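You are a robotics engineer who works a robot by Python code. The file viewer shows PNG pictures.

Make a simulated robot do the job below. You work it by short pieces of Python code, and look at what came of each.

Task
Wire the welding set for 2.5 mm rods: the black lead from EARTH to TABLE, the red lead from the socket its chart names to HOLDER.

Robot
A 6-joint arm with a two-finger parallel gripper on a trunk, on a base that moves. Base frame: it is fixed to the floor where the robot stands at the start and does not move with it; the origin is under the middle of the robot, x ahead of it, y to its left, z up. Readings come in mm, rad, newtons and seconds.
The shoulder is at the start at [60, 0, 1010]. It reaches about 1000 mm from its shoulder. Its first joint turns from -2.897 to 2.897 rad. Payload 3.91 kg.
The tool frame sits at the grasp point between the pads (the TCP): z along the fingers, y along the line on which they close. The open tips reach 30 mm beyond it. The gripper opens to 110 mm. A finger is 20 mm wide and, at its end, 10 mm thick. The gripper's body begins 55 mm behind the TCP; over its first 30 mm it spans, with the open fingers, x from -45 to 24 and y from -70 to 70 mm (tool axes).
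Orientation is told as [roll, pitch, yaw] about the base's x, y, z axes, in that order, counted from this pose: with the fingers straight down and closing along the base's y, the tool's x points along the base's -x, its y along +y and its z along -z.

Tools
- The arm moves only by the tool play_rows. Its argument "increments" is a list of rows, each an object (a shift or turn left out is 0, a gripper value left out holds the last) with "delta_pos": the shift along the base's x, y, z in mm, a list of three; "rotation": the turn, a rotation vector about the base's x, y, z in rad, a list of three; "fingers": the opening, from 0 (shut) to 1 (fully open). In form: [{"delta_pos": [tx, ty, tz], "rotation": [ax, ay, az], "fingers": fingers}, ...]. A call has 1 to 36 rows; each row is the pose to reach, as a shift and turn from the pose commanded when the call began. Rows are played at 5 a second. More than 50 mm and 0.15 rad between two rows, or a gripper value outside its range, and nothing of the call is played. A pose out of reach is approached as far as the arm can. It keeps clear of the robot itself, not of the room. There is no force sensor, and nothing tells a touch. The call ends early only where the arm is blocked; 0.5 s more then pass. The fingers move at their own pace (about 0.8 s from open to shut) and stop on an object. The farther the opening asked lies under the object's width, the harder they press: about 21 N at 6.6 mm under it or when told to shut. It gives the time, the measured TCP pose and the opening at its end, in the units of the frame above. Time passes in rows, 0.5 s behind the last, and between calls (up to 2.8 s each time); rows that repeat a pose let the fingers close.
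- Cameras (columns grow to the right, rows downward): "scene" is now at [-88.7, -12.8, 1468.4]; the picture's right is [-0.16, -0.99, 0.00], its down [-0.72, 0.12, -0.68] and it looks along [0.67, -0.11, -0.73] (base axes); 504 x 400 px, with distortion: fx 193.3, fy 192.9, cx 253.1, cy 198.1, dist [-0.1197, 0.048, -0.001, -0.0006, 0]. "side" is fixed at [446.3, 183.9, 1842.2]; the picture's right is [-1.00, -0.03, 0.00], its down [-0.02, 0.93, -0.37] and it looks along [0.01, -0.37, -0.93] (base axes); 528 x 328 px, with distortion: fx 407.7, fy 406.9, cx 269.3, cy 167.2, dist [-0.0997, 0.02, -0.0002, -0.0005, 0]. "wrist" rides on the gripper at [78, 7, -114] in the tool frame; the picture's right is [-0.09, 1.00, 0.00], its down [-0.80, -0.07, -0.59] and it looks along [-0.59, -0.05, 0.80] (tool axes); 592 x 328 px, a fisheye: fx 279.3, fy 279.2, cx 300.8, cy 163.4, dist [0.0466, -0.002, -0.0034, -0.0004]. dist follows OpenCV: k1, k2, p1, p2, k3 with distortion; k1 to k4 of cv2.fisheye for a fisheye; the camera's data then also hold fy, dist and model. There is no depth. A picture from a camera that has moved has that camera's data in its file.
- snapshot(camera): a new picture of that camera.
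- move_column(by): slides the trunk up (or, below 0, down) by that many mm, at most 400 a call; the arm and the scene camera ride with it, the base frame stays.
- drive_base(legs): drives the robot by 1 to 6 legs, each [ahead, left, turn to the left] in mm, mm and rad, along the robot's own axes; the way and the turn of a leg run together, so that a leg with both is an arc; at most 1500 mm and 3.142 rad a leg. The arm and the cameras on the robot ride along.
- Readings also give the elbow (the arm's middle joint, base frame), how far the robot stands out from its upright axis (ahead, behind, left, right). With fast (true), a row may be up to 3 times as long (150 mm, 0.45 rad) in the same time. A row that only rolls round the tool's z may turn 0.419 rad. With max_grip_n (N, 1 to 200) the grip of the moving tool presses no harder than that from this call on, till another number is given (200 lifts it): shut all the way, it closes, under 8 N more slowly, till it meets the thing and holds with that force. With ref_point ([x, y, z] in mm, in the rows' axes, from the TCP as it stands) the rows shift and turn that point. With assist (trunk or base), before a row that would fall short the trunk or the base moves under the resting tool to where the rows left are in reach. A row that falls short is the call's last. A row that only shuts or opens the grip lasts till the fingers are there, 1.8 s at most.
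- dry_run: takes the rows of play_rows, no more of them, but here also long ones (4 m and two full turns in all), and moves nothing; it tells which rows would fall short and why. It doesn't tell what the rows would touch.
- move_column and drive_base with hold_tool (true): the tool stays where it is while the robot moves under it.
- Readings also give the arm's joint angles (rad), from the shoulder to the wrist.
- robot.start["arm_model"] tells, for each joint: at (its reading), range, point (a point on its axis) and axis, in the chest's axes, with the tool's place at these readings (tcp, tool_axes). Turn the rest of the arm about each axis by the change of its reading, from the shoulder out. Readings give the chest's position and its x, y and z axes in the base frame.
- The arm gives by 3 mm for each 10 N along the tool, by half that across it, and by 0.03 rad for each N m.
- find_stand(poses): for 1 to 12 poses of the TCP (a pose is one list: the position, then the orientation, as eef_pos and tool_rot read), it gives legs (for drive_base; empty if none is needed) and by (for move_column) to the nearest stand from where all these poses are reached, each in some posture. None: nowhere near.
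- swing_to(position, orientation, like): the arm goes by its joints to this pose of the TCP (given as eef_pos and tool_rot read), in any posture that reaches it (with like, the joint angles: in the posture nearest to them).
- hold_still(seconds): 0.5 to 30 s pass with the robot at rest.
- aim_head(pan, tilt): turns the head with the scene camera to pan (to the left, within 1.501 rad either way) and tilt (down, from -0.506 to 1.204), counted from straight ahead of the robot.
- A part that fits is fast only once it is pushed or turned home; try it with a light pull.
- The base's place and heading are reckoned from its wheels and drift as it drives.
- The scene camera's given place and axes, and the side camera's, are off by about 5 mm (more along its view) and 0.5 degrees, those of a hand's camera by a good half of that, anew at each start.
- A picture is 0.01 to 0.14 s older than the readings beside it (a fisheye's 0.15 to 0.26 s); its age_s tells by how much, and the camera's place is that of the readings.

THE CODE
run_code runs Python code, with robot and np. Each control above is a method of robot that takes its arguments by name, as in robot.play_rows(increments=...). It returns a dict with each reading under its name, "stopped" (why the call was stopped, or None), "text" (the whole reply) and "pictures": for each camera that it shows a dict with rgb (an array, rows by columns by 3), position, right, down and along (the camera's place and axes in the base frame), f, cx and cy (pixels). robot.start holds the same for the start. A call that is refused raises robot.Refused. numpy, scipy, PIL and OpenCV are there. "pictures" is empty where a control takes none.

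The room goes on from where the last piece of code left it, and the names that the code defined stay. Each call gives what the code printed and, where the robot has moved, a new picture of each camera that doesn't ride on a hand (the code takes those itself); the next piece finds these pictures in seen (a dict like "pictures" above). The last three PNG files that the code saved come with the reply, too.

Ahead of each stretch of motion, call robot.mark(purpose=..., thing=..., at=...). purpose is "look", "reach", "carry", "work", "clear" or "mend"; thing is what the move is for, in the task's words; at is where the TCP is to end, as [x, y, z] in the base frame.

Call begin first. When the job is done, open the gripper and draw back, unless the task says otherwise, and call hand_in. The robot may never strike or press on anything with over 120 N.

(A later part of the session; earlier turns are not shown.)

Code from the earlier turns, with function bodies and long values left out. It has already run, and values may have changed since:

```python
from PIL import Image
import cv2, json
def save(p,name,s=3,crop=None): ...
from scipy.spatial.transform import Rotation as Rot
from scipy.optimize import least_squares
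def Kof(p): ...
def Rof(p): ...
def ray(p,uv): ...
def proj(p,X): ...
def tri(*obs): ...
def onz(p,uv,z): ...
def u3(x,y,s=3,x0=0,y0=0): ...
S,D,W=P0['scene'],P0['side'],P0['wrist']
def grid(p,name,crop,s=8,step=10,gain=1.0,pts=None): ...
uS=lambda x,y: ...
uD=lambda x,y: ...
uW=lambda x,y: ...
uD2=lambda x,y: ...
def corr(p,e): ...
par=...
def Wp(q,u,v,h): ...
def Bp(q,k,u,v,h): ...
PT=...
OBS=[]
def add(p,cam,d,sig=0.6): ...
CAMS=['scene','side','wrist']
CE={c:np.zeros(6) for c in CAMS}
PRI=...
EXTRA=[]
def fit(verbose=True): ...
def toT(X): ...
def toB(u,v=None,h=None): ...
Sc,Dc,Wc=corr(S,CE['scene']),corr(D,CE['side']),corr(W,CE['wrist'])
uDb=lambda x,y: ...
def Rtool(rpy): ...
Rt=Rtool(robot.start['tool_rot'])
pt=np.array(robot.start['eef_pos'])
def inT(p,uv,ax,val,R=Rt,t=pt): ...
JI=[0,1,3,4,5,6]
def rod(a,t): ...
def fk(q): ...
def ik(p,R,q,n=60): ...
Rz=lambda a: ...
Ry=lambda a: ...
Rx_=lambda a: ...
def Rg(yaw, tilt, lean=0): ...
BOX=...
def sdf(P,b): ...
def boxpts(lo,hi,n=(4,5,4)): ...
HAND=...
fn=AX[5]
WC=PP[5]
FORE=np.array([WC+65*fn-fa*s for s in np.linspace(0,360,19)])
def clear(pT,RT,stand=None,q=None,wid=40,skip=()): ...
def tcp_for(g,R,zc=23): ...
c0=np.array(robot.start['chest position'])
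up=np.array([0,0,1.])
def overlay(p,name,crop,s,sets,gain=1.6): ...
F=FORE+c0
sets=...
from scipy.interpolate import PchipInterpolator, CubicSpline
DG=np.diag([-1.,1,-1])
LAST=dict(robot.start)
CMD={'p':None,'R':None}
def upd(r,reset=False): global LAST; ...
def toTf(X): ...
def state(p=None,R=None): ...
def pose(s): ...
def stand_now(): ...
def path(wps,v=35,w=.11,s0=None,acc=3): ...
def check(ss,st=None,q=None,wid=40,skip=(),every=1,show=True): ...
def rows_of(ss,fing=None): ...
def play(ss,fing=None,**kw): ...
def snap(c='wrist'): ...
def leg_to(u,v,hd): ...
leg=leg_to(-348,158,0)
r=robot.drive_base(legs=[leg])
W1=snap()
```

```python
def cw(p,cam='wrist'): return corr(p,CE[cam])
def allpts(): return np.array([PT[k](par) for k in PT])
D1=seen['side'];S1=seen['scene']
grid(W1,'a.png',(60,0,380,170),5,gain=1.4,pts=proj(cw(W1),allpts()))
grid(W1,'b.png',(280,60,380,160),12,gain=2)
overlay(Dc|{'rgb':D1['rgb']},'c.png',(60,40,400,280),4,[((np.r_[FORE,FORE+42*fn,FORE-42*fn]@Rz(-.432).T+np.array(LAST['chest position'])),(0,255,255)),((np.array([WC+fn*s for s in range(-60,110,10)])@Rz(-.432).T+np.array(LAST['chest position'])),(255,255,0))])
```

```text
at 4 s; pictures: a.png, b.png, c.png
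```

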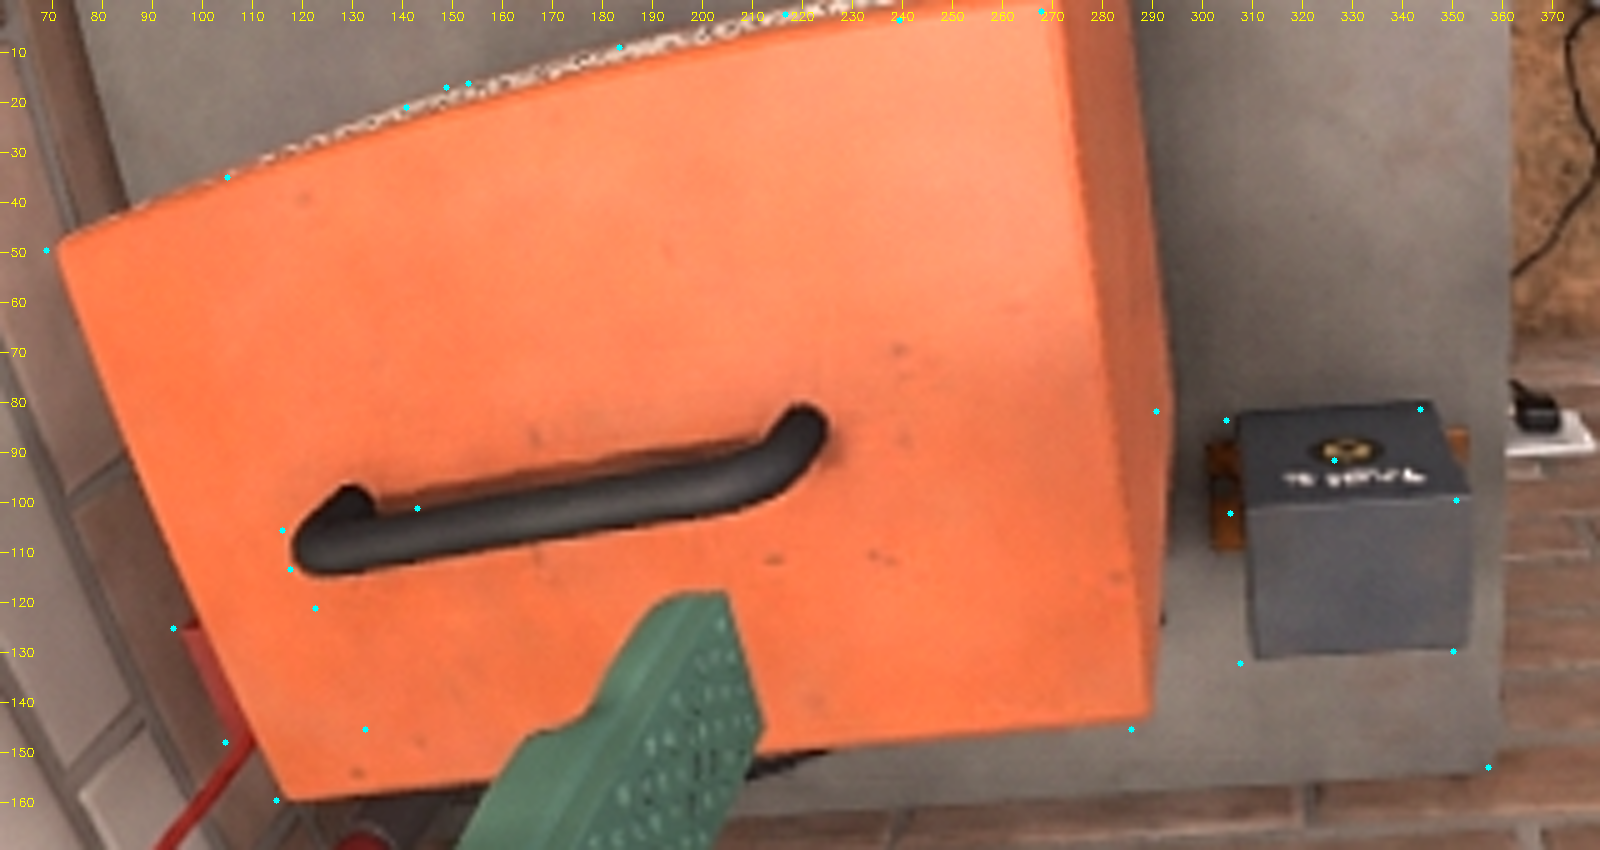

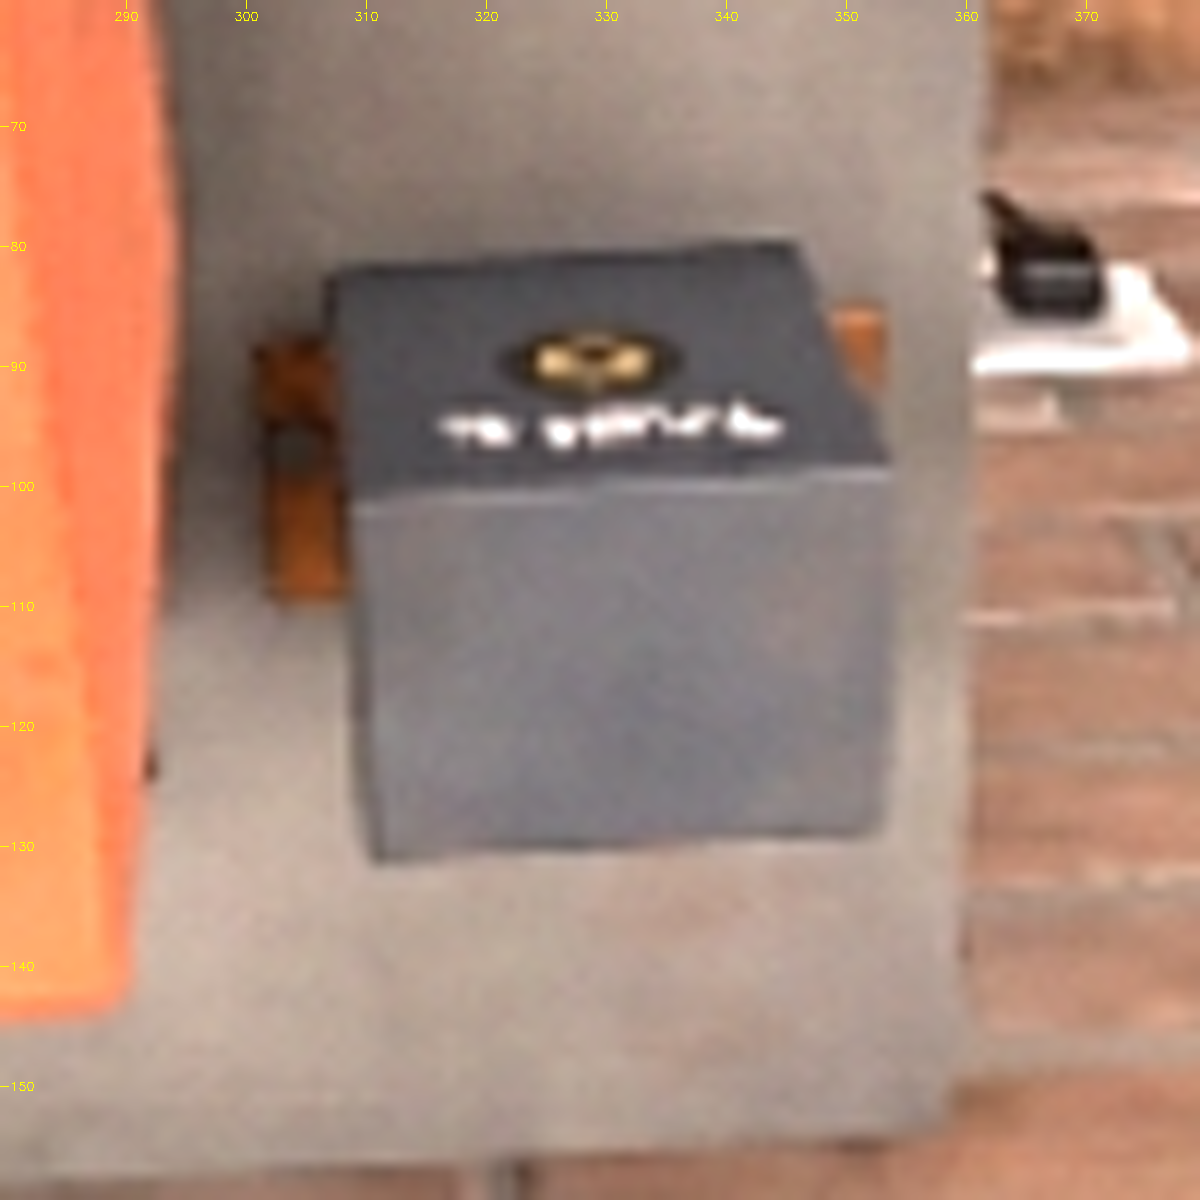

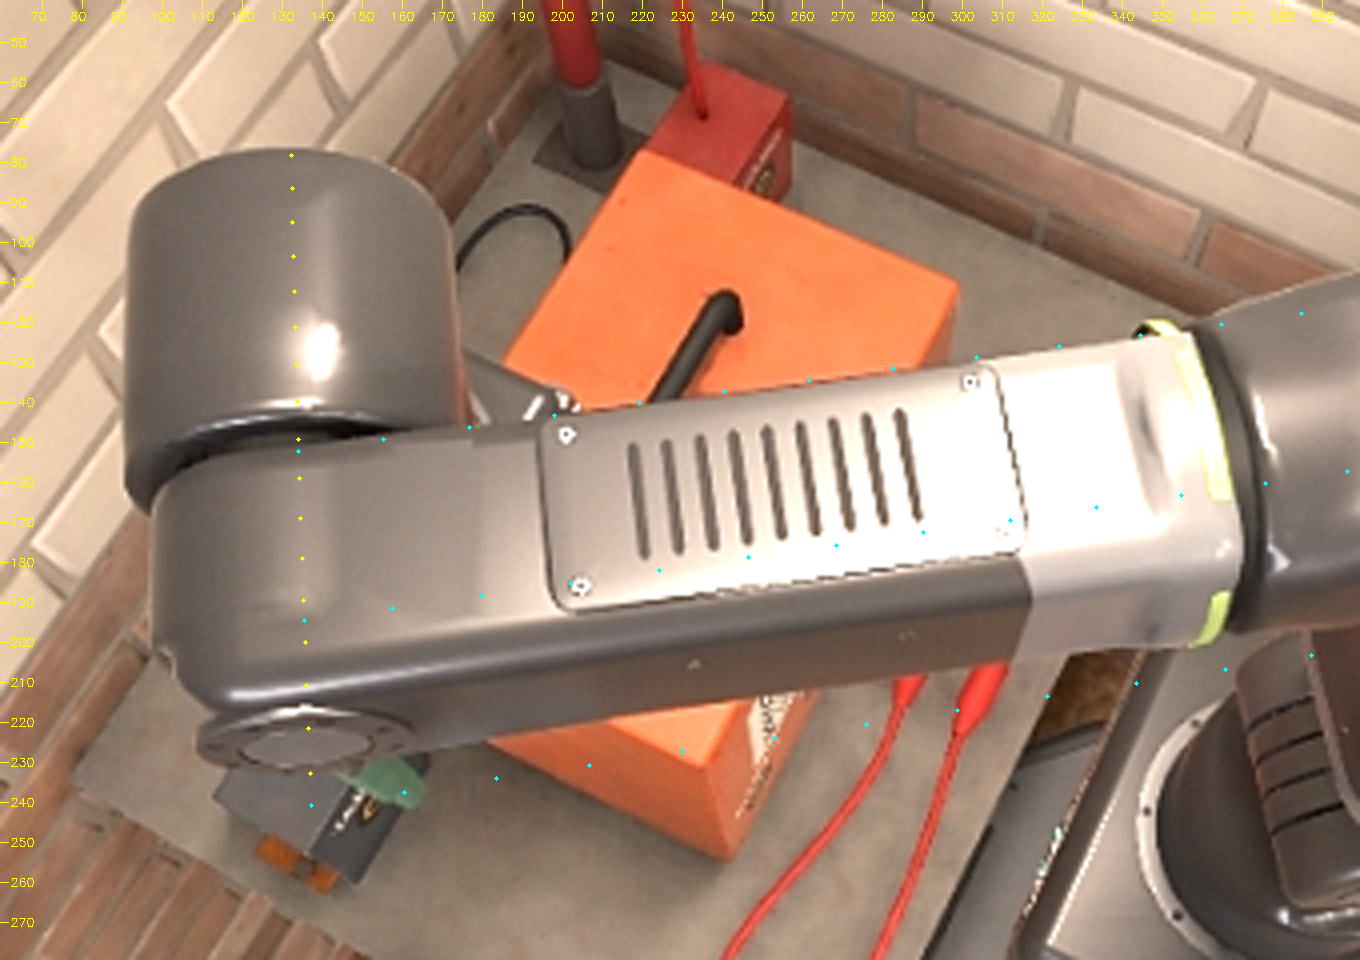

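```python
EP={'cur':1}
for p in (S,D,W): p['ep']=0
par.update(e0x=0.,e0y=0.,e0t=0.)
def epx(q,p,X):
    e=p.get('ep',EP['cur'])
    if e==EP['cur']: return X
    c=np.array([140.,30,0]);return Rz(q[f'e{e}t'])@(X-c)+c+np.array([q[f'e{e}x'],q[f'e{e}y'],0])
PICS=[]   # wrist pictures with their own small pose noise
def fit(verbose=True,show=None):
    ks=list(par); n=len(ks); x0=np.r_[[par[k] for k in ks],np.concatenate([CE[c] for c in CAMS]),np.concatenate([p['e'] for p in PICS]) if PICS else []].astype(float)
    def unp(x): return dict(zip(ks,x[:n])),{c:x[n+6*i:n+6*i+6] for i,c in enumerate(CAMS)},{id(p):x[n+18+6*i:n+24+6*i] for i,p in enumerate(PICS)}
    G={}
    for i,o in enumerate(OBS): G.setdefault(id(o[0]),[]).append(i)
    def res(x):
        q,ce,pe=unp(x); r=np.zeros((len(OBS),2)); X={k:PT[k](q) for k in {o[2] for o in OBS}}
        for g,I in G.items():
            p,cam=OBS[I[0]][:2];pc=corr(p,ce[cam]+pe.get(g,0))
            r[I]=(proj(pc,[epx(q,p,X[OBS[i][2]]) for i in I]).reshape(-1,2)-np.array([OBS[i][3] for i in I]))/np.array([OBS[i][4] for i in I])[:,None]
        r=list(r.ravel())
        for c in CAMS: r+=list(ce[c]/PRI[c])
        for e in pe.values(): r+=list(e/np.array([.5,.5,.5,.0015,.0015,.0015]))
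        r+=[(q['rp']-12)/1,q['Tth']/.01,q['Hth']/.01,(q['Th']-q['hs'])/3,(q['Hh']-q['Th'])/1]
        for k in ks:
            if k[0]=='e' and k[1].isdigit(): r.append(q[k]/(.01 if k[-1]=='t' else 8))
        for f in EXTRA: r+=list(np.atleast_1d(f(q,ce)))
        return np.r_[r,(x-x0)[:n]/3000]
    so=least_squares(res,x0,loss='soft_l1',f_scale=1.5,x_scale='jac',max_nfev=25); q,ce,pe=unp(so.x); par.update(q); CE.update(ce)
    for p in PICS: p['e']=pe[id(p)]
    sd=np.sqrt(np.diag(np.linalg.inv(so.jac.T@so.jac)))
    if verbose:
        print({k:(round(float(par[k]),3 if 'th' in k or k[-1]=='t' and k!='zt' else 1),round(float(sd[i]),3 if 'th' in k else 1)) for i,k in enumerate(ks) if show is None or k in show}); print(CE['wrist'].round(4),sd[n+12:n+18].round(4))
        r=res(so.x); print('rms',np.sqrt(np.mean(r[:2*len(OBS)]**2)))
        for i,o in enumerate(OBS):
            e=r[2*i:2*i+2]
            if np.abs(e).max()>2.5: print(i,o[1],o[2],(e*o[4]).round(1))
def reg(p,d,sig=.6):
    if 'e' not in p: p['e']=np.zeros(6);p['ep']=EP['cur'];PICS.append(p)
    add(p,'wrist',d,sig)
def cw(p,cam='wrist'): return corr(p,CE[cam]+p.get('e',0))
ua=lambda x,y:u3(x,y,5,60,0);ub=lambda x,y:u3(x,y,12,280,60)
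reg(W1,dict(wFRt=ua(54,243),wBRt=ua(286,802),wBLt=ua(1152,717),wBLb=ua(1174,400),tBL=ua(1502,769),HFRt=ua(180,626),TFRb=ub(322,267),TFLb=ub(796,239),TFRt=ub(348,508),TFLt=ub(895,468),TBRt=ub(371,866),TBLt=ub(880,833),sT=ub(592,361)))
reg(W,{});W['ep']=0
fit(show=['ox','oy','zt','th','Wd','Dp','H','Tu','Tv','Th','e0x','e0y','e0t','tu1'])
FORE_R=37
ss=path([[200,270,430,50,6,0],[285,205,290,95,13,3]])
check(ss,every=3)
print(robot.dry_run(increments=rows_of(ss))['text'])
```

```text
{'ox': (385.5, 2.9), 'oy': (-260.0, 4.0), 'zt': (803.9, 7.0), 'th': (-0.432, 0.005), 'Wd': (297.5, 3.2), 'Dp': (196.6, 2.2), 'H': (265.6, 2.9), 'tu1': (409.8, 4.8), 'Tu': (204.1, 2.3), 'Tv': (371.6, 4.0), 'Th': (57.8, 1.7), 'e0x': (0.6, 2.6), 'e0y': (-3.1, 2.7), 'e0t': (-0.005, 0.0)}
[-0.0518  1.5703  0.5852 -0.0043  0.0034  0.0006] [1.8439 2.1723 2.7039 0.0033 0.0034 0.0031]
rms 0.7996245247783745
38 side tBL [-1.6  1. ]
49 wrist tFL [-0.4 -3. ]
0 [ 68. 322. 487.   2.   0.   0.] [-0.6   0.17  1.4  -0.    1.57  0.56]  {}
3 [117. 306. 477.  18.   2.   0.] [-0.51  0.25  1.34 -0.01  1.51  0.19]  {}
6 [166. 287. 453.  36.   4.   0.] [-0.41  0.34  1.3   0.02  1.43 -0.22]  {}
9 [208. 266. 423.  54.   6.   0.] [-0.31  0.43  1.26  0.07  1.36 -0.63]  {}
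12 [245. 241. 377.  71.   9.   1.] [-0.22  0.54  1.22  0.15  1.31 -1.06]  {}
15 [276. 214. 313.  89.  12.   2.] [-0.13  0.7   1.15  0.22  1.31 -1.48]  {}
17 [285. 205. 290.  95.  13.   3.] [-0.11  0.75  1.12  0.23  1.32 -1.61]  {}
min {'body': (61, 'wallB', 17), 'cam': (98, 'wallB', 17), 'neck': (74, 'wallB', 17), 'fing': (51, 'welder', 15), 'fore': (76, 'wallB', 17), 'wrist': (70, 'wallB', 17)}
every row is in reach
at 4 s; pictures: scene, side
```

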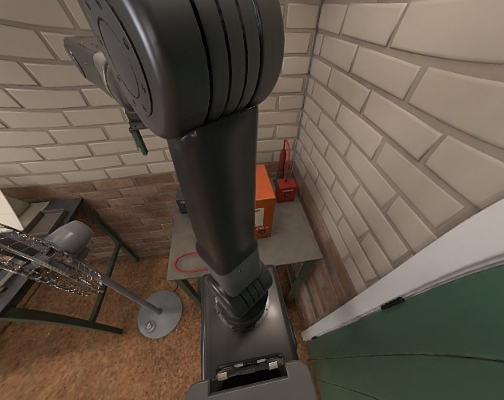

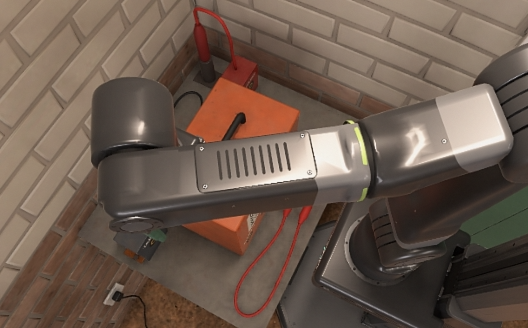

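```python
ss=path([[200,270,430,50,6,0],[275,218,320,88,12,2],[285,212,220,95,13,3]],v=40,w=.125)
check(ss,show=False)
robot.mark(purpose='reach',thing='black lead',at=toB(265,240,35).round().tolist())
play(ss,np.linspace(1,.38,len(ss)))
W2=snap();grid(W2,'w.png',(0,0,592,328),3,step=20,gain=1.3,pts=proj(cw(W2),allpts()))
```

```text
min {'body': (36, 'welder', 16), 'cam': (78, 'welder', 16), 'neck': (74, 'wallB', 16), 'fing': (51, 'welder', 13), 'fore': (74, 'wallB', 16), 'wrist': (70, 'wallB', 16)}
t 8.0 stopped None state [286.4 213.4 218.4  94.7  13.1   2.9] err [ 1.4  1.4 -1.6 -0.3  0.1 -0.1] w 42.0 q [-0.12, 0.833, 0.0, 1.189, 0.25, 1.173, -1.632] chest [140.4, 28.9, 1113.9]
at 8 s; pictures: scene, side, w.png
```

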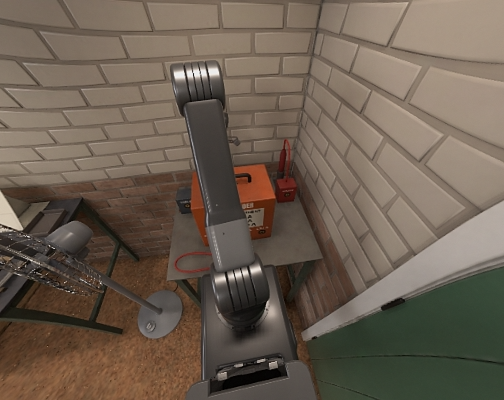

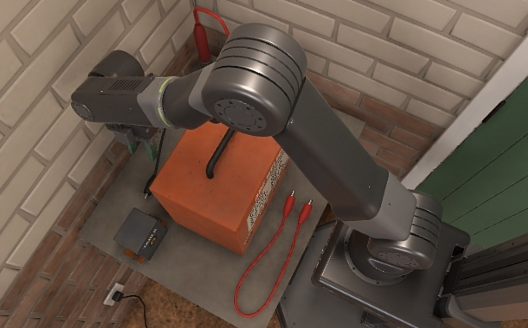

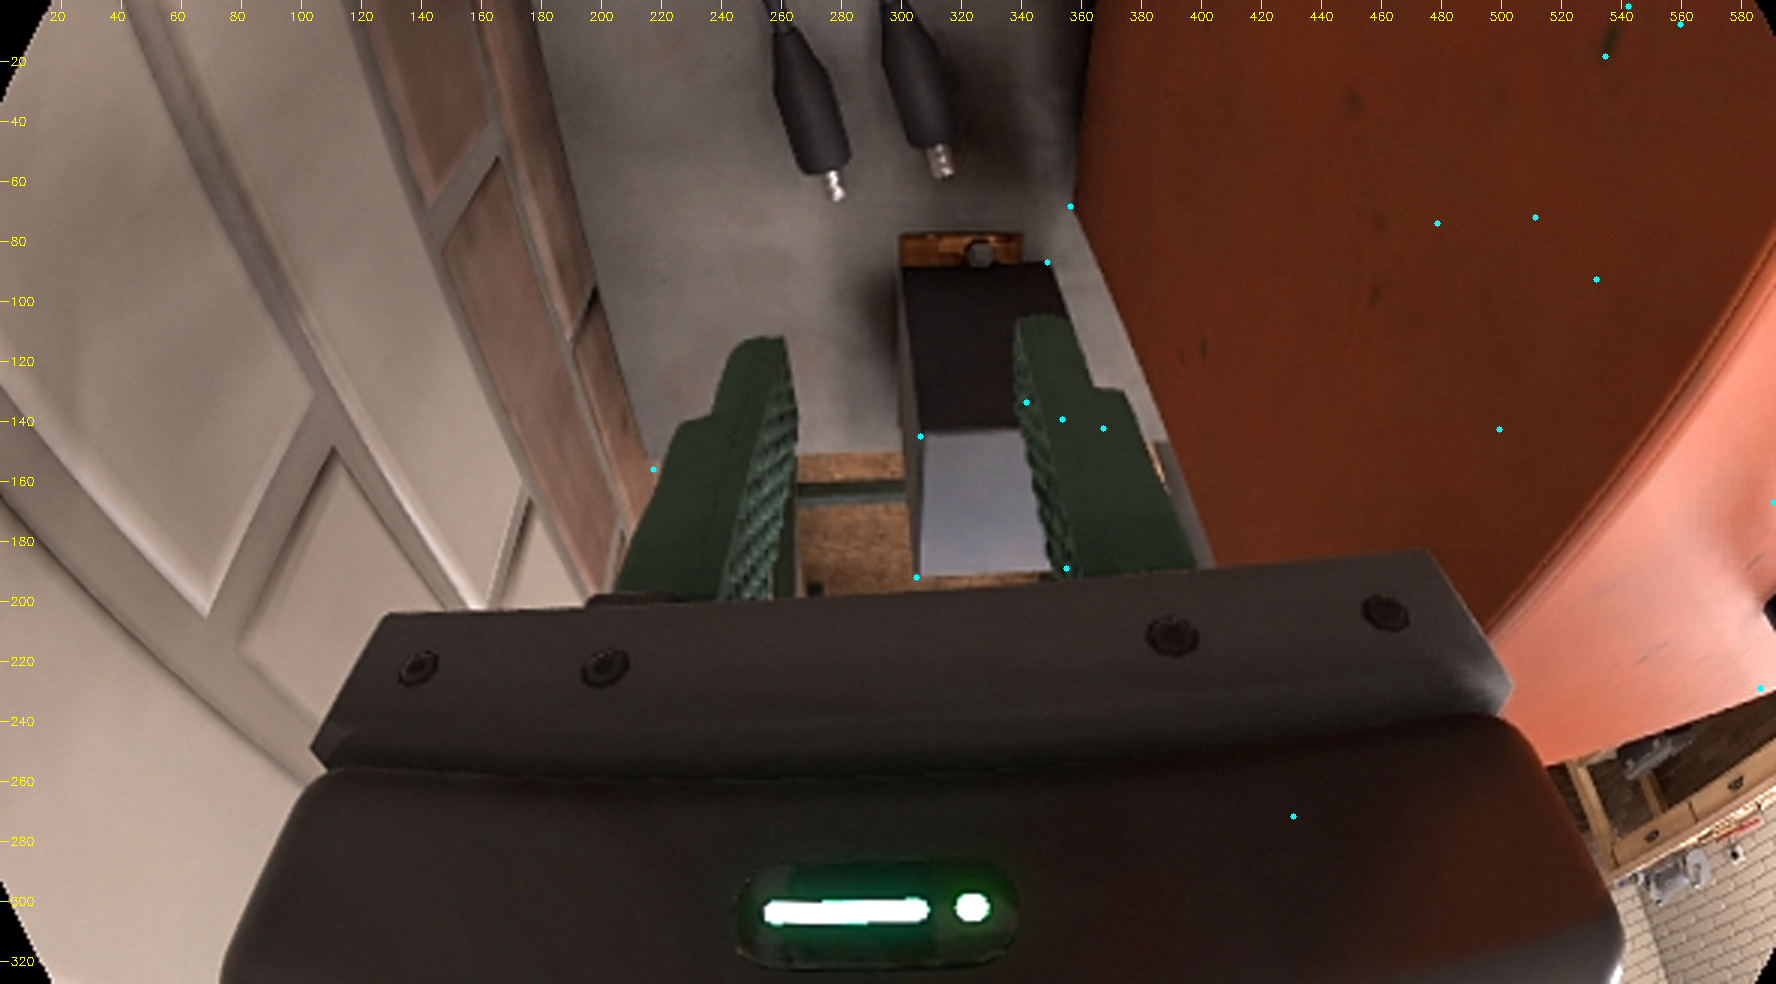

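```python
D2=seen['side'];S2=seen['scene']
grid(W2,'a.png',(240,0,380,100),11,gain=1.8)
grid(W2,'b.png',(200,70,400,205),8,gain=1.8)
grid(D2,'c.png',(60,40,220,220),7,gain=1.6)
```

```text
at 8 s; pictures: a.png, b.png, c.png
```

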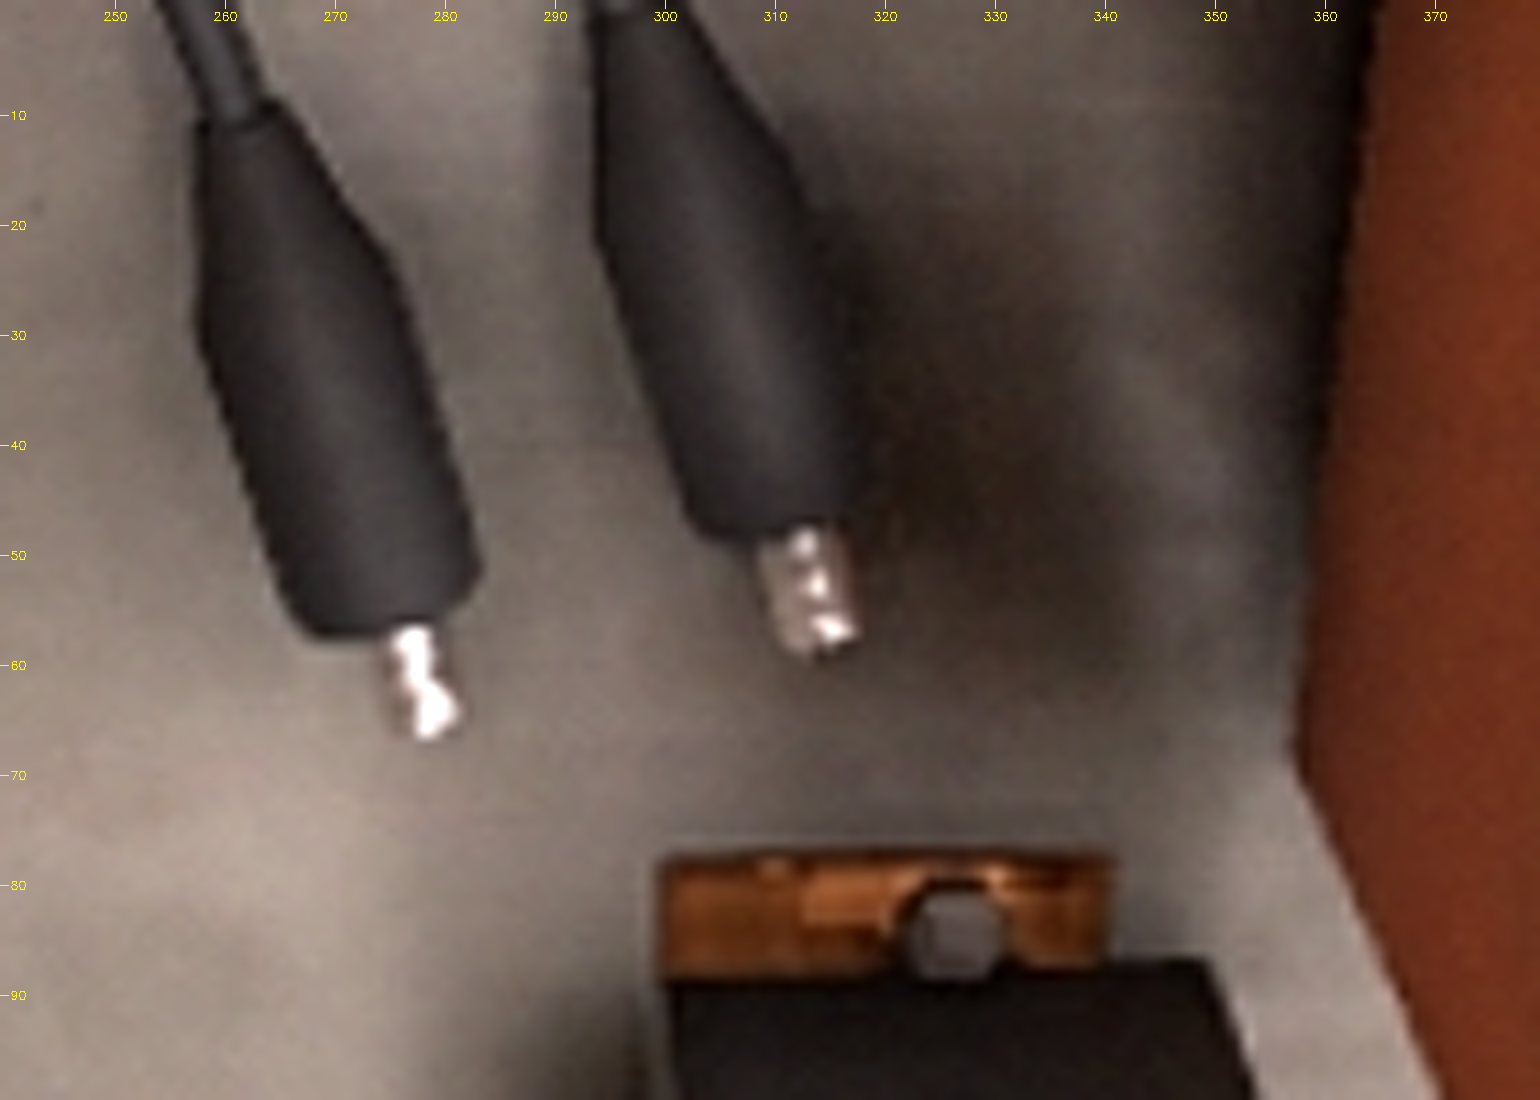

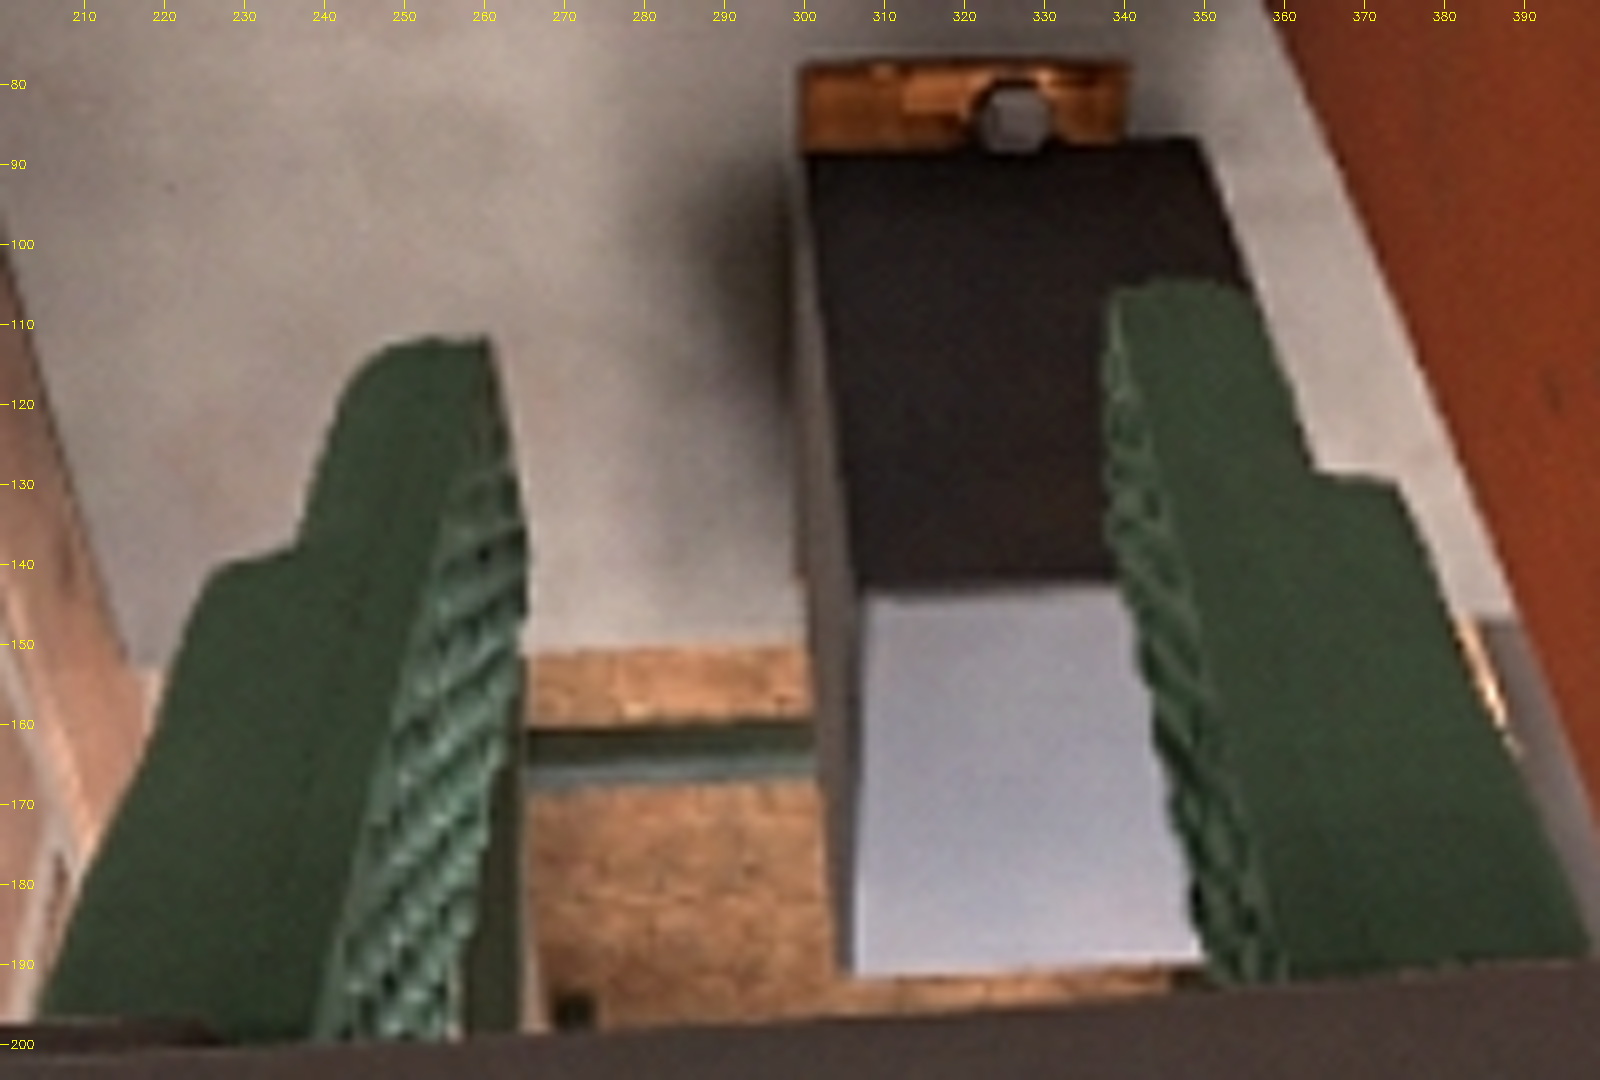

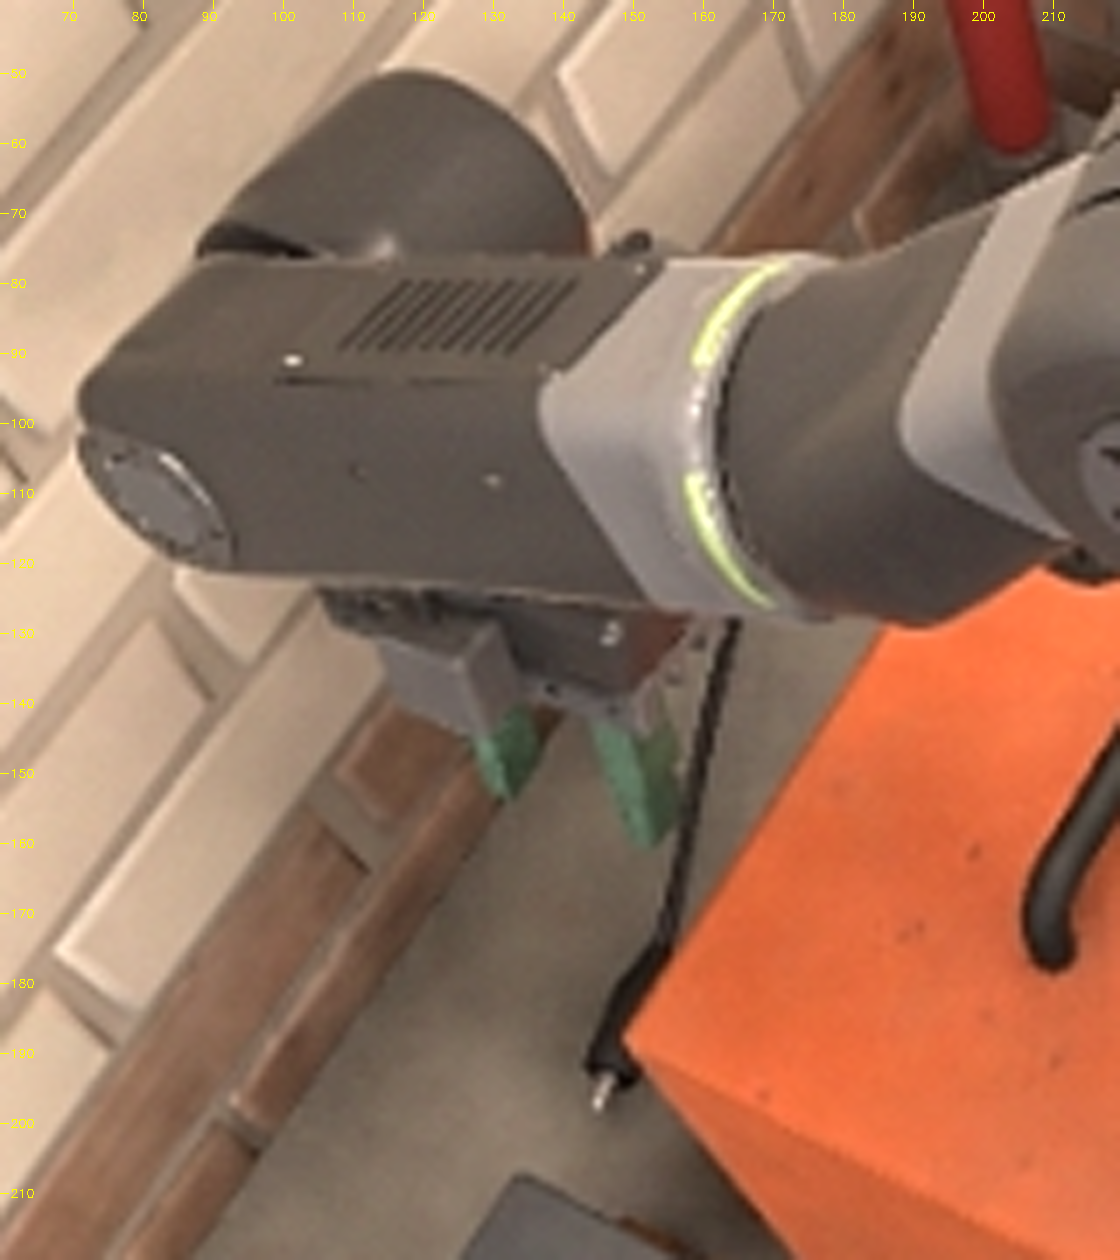

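```python
ua=lambda x,y:u3(x,y,11,240,0);ub=lambda x,y:u3(x,y,8,200,70);uc=lambda x,y:u3(x,y,7,60,40)
PT['TBRb']=lambda q:Bp(q,'T',q['TD'],-q['Tw'],0)
reg(W2,dict(wBLb=ua(1292,755),TFRb=ua(1208,958),TBRt=ub(862,594),TBLt=ub(852,977),TFLt=ub(1245,958)),.7)
OBS.pop()  # hidden by the finger
add(W2,'wrist',dict(TBRb=ua(660,985)),1.5)
OBS[:]=[o for o in OBS if o[2] not in('tBL',)]
fit(show=['ox','oy','zt','th','Wd','Dp','H','Tu','Tv','Th','TH','TD','Tw','e0x','e0y','e0t'])
def inTool(p,uv):
    o,d=ray(cw(p),uv);return p['Rt'].T@(o-p['tcp']),p['Rt'].T@d
W['tcp']=pt;W['Rt']=Rt
for nm,ob in dict(near=[(W,uW(1024,592),-54.9),(W,u3(392,415,4,300,0),54.9),(W2,ub(490,338),-21),(W2,ub(1108,292),21)],far=[(W,uW(1068,722),-54.9),(W,u3(380,530,4,300,0),54.9),(W2,ub(528,565),-21),(W2,ub(1106,515),21)]).items():
    def f(x):
        r=[]
        for p,uv,y in ob:
            X=p['tcp']+p['Rt']@np.array([x[0],x[1]+y+np.sign(y)*x[3],x[2]]);r+=list(proj(cw(p),X)-uv)
        return r
    so=least_squares(f,[0,0,30,0]);print(nm,so.x.round(1),so.fun.round(1))
Wc2=cw(W2);zt=par['zt']
for nm,pts in dict(near=[(812,650),(700,410),(866,445),(600,235),(806,190),(640,5)],far=[(428,738),(272,580),(482,570),(198,325),(388,250),(238,115)]).items():
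    print(nm,[toT(onz(Wc2,ua(*a),zt+11)) for a in pts])
```

```text
{'ox': (384.0, 2.4), 'oy': (-260.6, 2.3), 'zt': (802.2, 4.0), 'th': (-0.431, 0.005), 'Wd': (298.1, 1.9), 'Dp': (197.1, 1.4), 'H': (266.4, 2.1), 'Tu': (204.8, 1.4), 'Tv': (372.0, 2.2), 'Th': (58.1, 1.6), 'Tw': (44.3, 0.4), 'TH': (107.5, 1.4), 'TD': (67.7, 0.8), 'e0x': (1.1, 2.1), 'e0y': (-4.6, 2.6), 'e0t': (-0.005, 0.0)}
[-0.2621  1.2545  0.1275 -0.0029  0.0026  0.0008] [1.3027 1.9668 2.1634 0.0029 0.0028 0.0031]
rms 0.6876773704328212
48 wrist tFL [ 0.3 -2. ]
near [ 9.7 -0.2 26.2  0.9] [ 1.   1.2  0.7  0.6 -0.8 -0.7 -0.7 -1. ]
far [-9.5 -0.3 27.   0.9] [ 0.5  1.8  0.3  0.1 -0.4 -1.3 -0.3 -0.4]
near [array([256.9, 277.4,  11. ]), array([269.5, 247.9,  11. ]), array([251.8, 252.5,  11. ]), array([279.6, 227.8,  11. ]), array([258.9, 223.5,  11. ]), array([275.4, 203.5,  11. ])]
far [array([299.7, 286.7,  11. ]), array([315.5, 265.8,  11. ]), array([292.9, 266. ,  11. ]), array([320.9, 235.6,  11. ]), array([301.1, 228.6,  11. ]), array([315.1, 213.1,  11. ])]
at 8 s; pictures: none, as the robot has not moved
```

```python
HAND['body']=(np.r_[boxpts([-24,-58,-135],[24,58,-55],(4,9,6)),boxpts([-45,-58,-135],[-24,20,-55],(2,5,6))],0)
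BOX['TABLE']=([204,327,0],[273,417,108])
R=Rg(104,13,4);g=np.array([265.4,239.6,10.5]);tg=tcp_for(g,R,22);print(tg)
pre=tg-R[:,2]*55
ss=path([list(pre+[0,0,0])+[104,13,4]],v=35)
check(ss,every=2,wid=33)
play(ss,.30)
W3=snap();grid(W3,'a.png',(220,20,400,200),7,gain=1.8,pts=proj(cw(W3),allpts()))
```

```text
[268.04814543 235.15982912  31.88392406]
0 [285. 214. 210.  96.  13.   3.] [-0.13  0.85  1.2   0.25  1.16 -1.65]  {'body': (34, 'welder')}
2 [281. 218. 154.  99.  13.   4.] [-0.14  0.94  1.22  0.26  1.07 -1.73]  {'body': (28, 'welder')}
4 [276. 223.  97. 103.  13.   4.] [-0.15  1.03  1.23  0.26  0.99 -1.81]  {'body': (24, 'welder')}
5 [275. 224.  85. 104.  13.   4.] [-0.15  1.05  1.23  0.27  0.97 -1.82]  {'body': (23, 'welder')}
min {'body': (23, 'welder', 5), 'cam': (66, 'welder', 5), 'neck': (53, 'welder', 4), 'fing': (46, 'welder', 5), 'fore': (51, 'welder', 5), 'wrist': (59, 'welder', 5)}
t 9.6 stopped None state [274.6 221.9  86.  103.7  13.3   4.1] err [-0.1 -2.2  0.6 -0.3  0.3  0.1] w 33.1 q [-0.143, 1.047, 0.0, 1.227, 0.272, 0.974, -1.829] chest [140.8, 28.8, 1113.9]
at 10 s; pictures: scene, side, a.png
```

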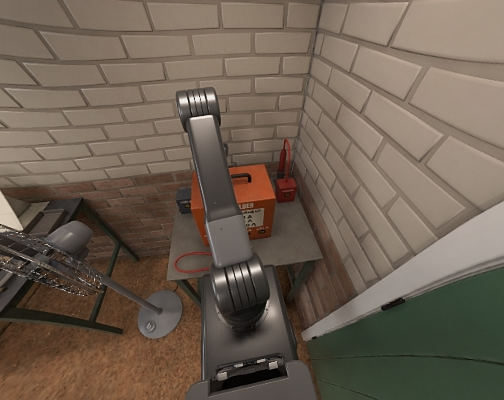

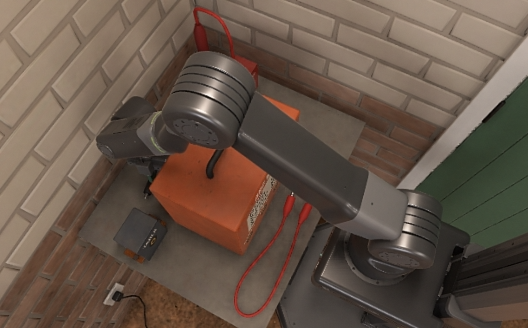

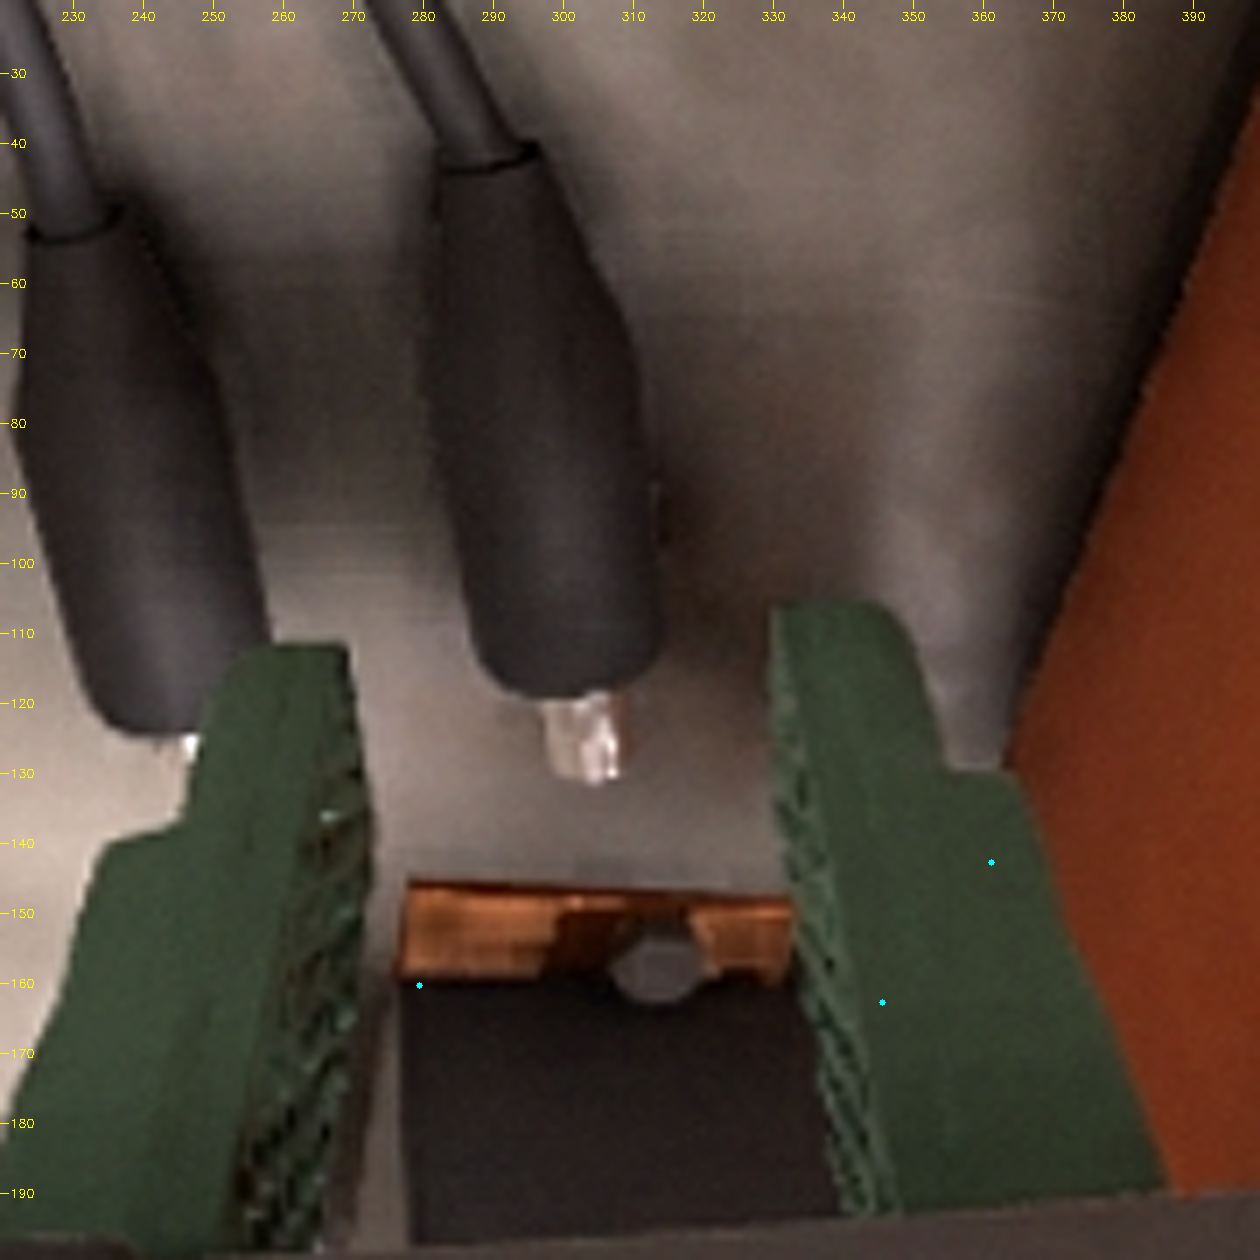

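```python
PR=dict(r=10.5,L1=34.,L2=56.,r2=5.5,rp=4.,Lp=20.)
def sd_body(s,r,P):
    rad=np.where(s<P['L1'],P['r'],P['r']+(s-P['L1'])*(P['r2']-P['r'])/(P['L2']-P['L1']))
    a=r-rad;b=np.maximum(-s,s-P['L2']);k=1.0
    return np.hypot(np.maximum(a+k,0),np.maximum(b+k,0))+np.minimum(np.maximum(a+k,b+k),0)-k
def sd_pin(s,r,P):
    a=r-P['rp'];b=np.maximum(-P['Lp']-s,s);k=1.5
    return np.hypot(np.maximum(a+k,0),np.maximum(b+k,0))+np.minimum(np.maximum(a+k,b+k),0)-k
def sil(o,Dd,F,d,P,fn=sd_body):
    t0=(F-d*20-o)@Dd.T;T=t0[:,None]+np.linspace(-70,70,701)[None];X=o+Dd[:,None,:]*T[...,None]-F
    s=-(X@d);r=np.linalg.norm(X+s[...,None]*d,axis=-1);return fn(s,r,P).min(1)
def raysT(p,pts):
    pc=cw(p);o=toTf(pc['position']);return o,np.array([Rz(-par['th'])@ray(pc,u)[1] for u in pts])
def dirv(y,p=0): y,p=np.radians([y,p]);return np.array([np.cos(y)*np.cos(p),np.sin(y)*np.cos(p),np.sin(p)])
ua=lambda x,y:u3(x,y,11,240,0);uf=lambda x,y:u3(x,y,7,220,20)
add3=dict(TBRb=uf(399,982));reg(W3,add3,.8)
fit(show=['ox','oy','zt','th','Tu','Tv','Th','TH','TD','Tw'])
SIL={'near':[(W2,[ua(*a) for a in [(592,60),(594,150),(600,235),(635,330),(665,420),(692,510),(730,543),(715,45),(765,120),(806,190),(840,330),(866,445)]],[ua(*a) for a in [(757,560),(775,630),(812,655),(850,560),(860,620)]]),
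 (W3,[uf(*a) for a in [(437,200),(428,300),(424,370),(442,480),(460,580),(475,660),(510,693),(550,700),(630,688),(660,645),(655,560),(646,450),(637,350),(600,275),(560,190)]],[uf(*a) for a in [(545,720),(553,770),(593,786),(622,760),(620,710)]])],
 'far':[(W2,[ua(*a) for a in [(196,140),(197,240),(198,325),(230,430),(260,530),(283,605),(325,642),(365,640),(450,610),(482,570),(455,460),(420,345),(388,250),(340,180),(297,120)]],[ua(*a) for a in [(428,741),(462,712),(440,640)]]),
 (W3,[uf(*a) for a in [(26,260),(20,340),(16,410),(40,530),(68,640),(92,708),(140,735),(268,620),(245,510),(218,385),(175,300)]],[])]}
REAR={'near':[(W3,uf(441,168),uf(538,148))],'far':[(W2,ua(197,125),ua(281,103)),(W3,uf(28,236),uf(122,208))]}
RS={k:[(raysT(p,b),raysT(p,n) if n else None) for p,b,n in v] for k,v in SIL.items()}
def f(x):
    P=dict(zip(PR,x[7:]));r=[]
    for j,k in enumerate(['near','far']):
        F=np.array([x[3*j],x[3*j+1],x[6]]);d=dirv(x[3*j+2])
        for b,n in RS[k]:
            r+=list(sil(*b,F,d,P))
            if n: r+=list(.5*sil(*n,F,d,P,sd_pin))
        for p,a,b in REAR[k]:
            r+=list(.4*(proj(cw(p),toB(F-d*P['L2']))-(np.array(a)+b)/2))
    return np.array(r)
so=least_squares(f,[260,259,104,304,267,102,10.5]+list(PR.values()),diff_step=1e-3,loss='soft_l1',f_scale=.5);print(so.x.round(1),np.sqrt(np.mean(so.fun**2)),np.sqrt(np.diag(np.linalg.inv(so.jac.T@so.jac))).round(1)*.4)
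PR.update(zip(PR,so.x[7:]));BK=so.x[:7].copy()
```

```text
{'ox': (384.5, 2.2), 'oy': (-260.8, 2.1), 'zt': (801.6, 3.4), 'th': (-0.43, 0.005), 'Tu': (204.9, 1.3), 'Tv': (372.2, 1.9), 'Th': (58.1, 1.6), 'Tw': (44.3, 0.4), 'TH': (107.6, 1.2), 'TD': (67.9, 0.8)}
[ 0.1252  1.3791  0.6792 -0.0028  0.0026  0.0003] [1.2809 1.9754 2.1548 0.0028 0.0028 0.003 ]
rms 0.6969151623305131
48 wrist tFL [ 0.3 -2. ]
[260.4 260.4 105.6 303.6 270.5 101.7   7.4  10.7  37.5  59.8   4.2   4.6  18.2] 0.4780613848135385 [0.28 0.84 0.32 0.2  0.72 0.32 1.24 0.12 0.92 0.64 0.36 0.32 0.76]
at 10 s; pictures: none, as the robot has not moved
```

```python
d=dirv(105.6);g=np.array([260.4,260.2,8])-d*20;R=Rg(105.6,13,4);tg=tcp_for(g,R,22)
sg=np.r_[tg+[0,.8,0],105.8,12.8,4]
ss=path([sg],v=22,acc=2);check(ss,wid=33)
robot.mark(purpose='reach',thing='black lead',at=toB(tg).round().tolist())
play(ss,.30)
W4=snap();grid(W4,'a.png',(200,20,400,205),6,gain=1.8)
```

```text
0 [273. 226.  77. 104.  13.   4.] [-0.15  1.07  1.23  0.27  0.96 -1.83]  {'body': (21, 'welder')}
1 [271. 231.  58. 105.  13.   4.] [-0.16  1.1   1.23  0.27  0.93 -1.84]  {'body': (20, 'welder'), 'fore': (32, 'welder')}
2 [269. 235.  39. 105.  13.   4.] [-0.17  1.13  1.22  0.28  0.9  -1.85]  {'body': (18, 'welder'), 'fore': (19, 'welder')}
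3 [269. 237.  29. 106.  13.   4.] [-0.17  1.15  1.22  0.28  0.89 -1.86]  {'body': (17, 'welder'), 'fore': (14, 'welder')}
min {'body': (17, 'welder', 3), 'cam': (62, 'welder', 2), 'neck': (47, 'welder', 3), 'fing': (40, 'welder', 3), 'fore': (14, 'welder', 3), 'wrist': (52, 'welder', 3)}
t 10.7 stopped None state [267.6 236.8  30.9 105.6  12.8   4.2] err [-1.  -0.5  1.5 -0.2 -0.   0.2] w 33.0 q [-0.171, 1.145, 0.0, 1.22, 0.278, 0.89, -1.854] chest [140.5, 28.9, 1114.1]
at 11 s; pictures: scene, side, a.png
```

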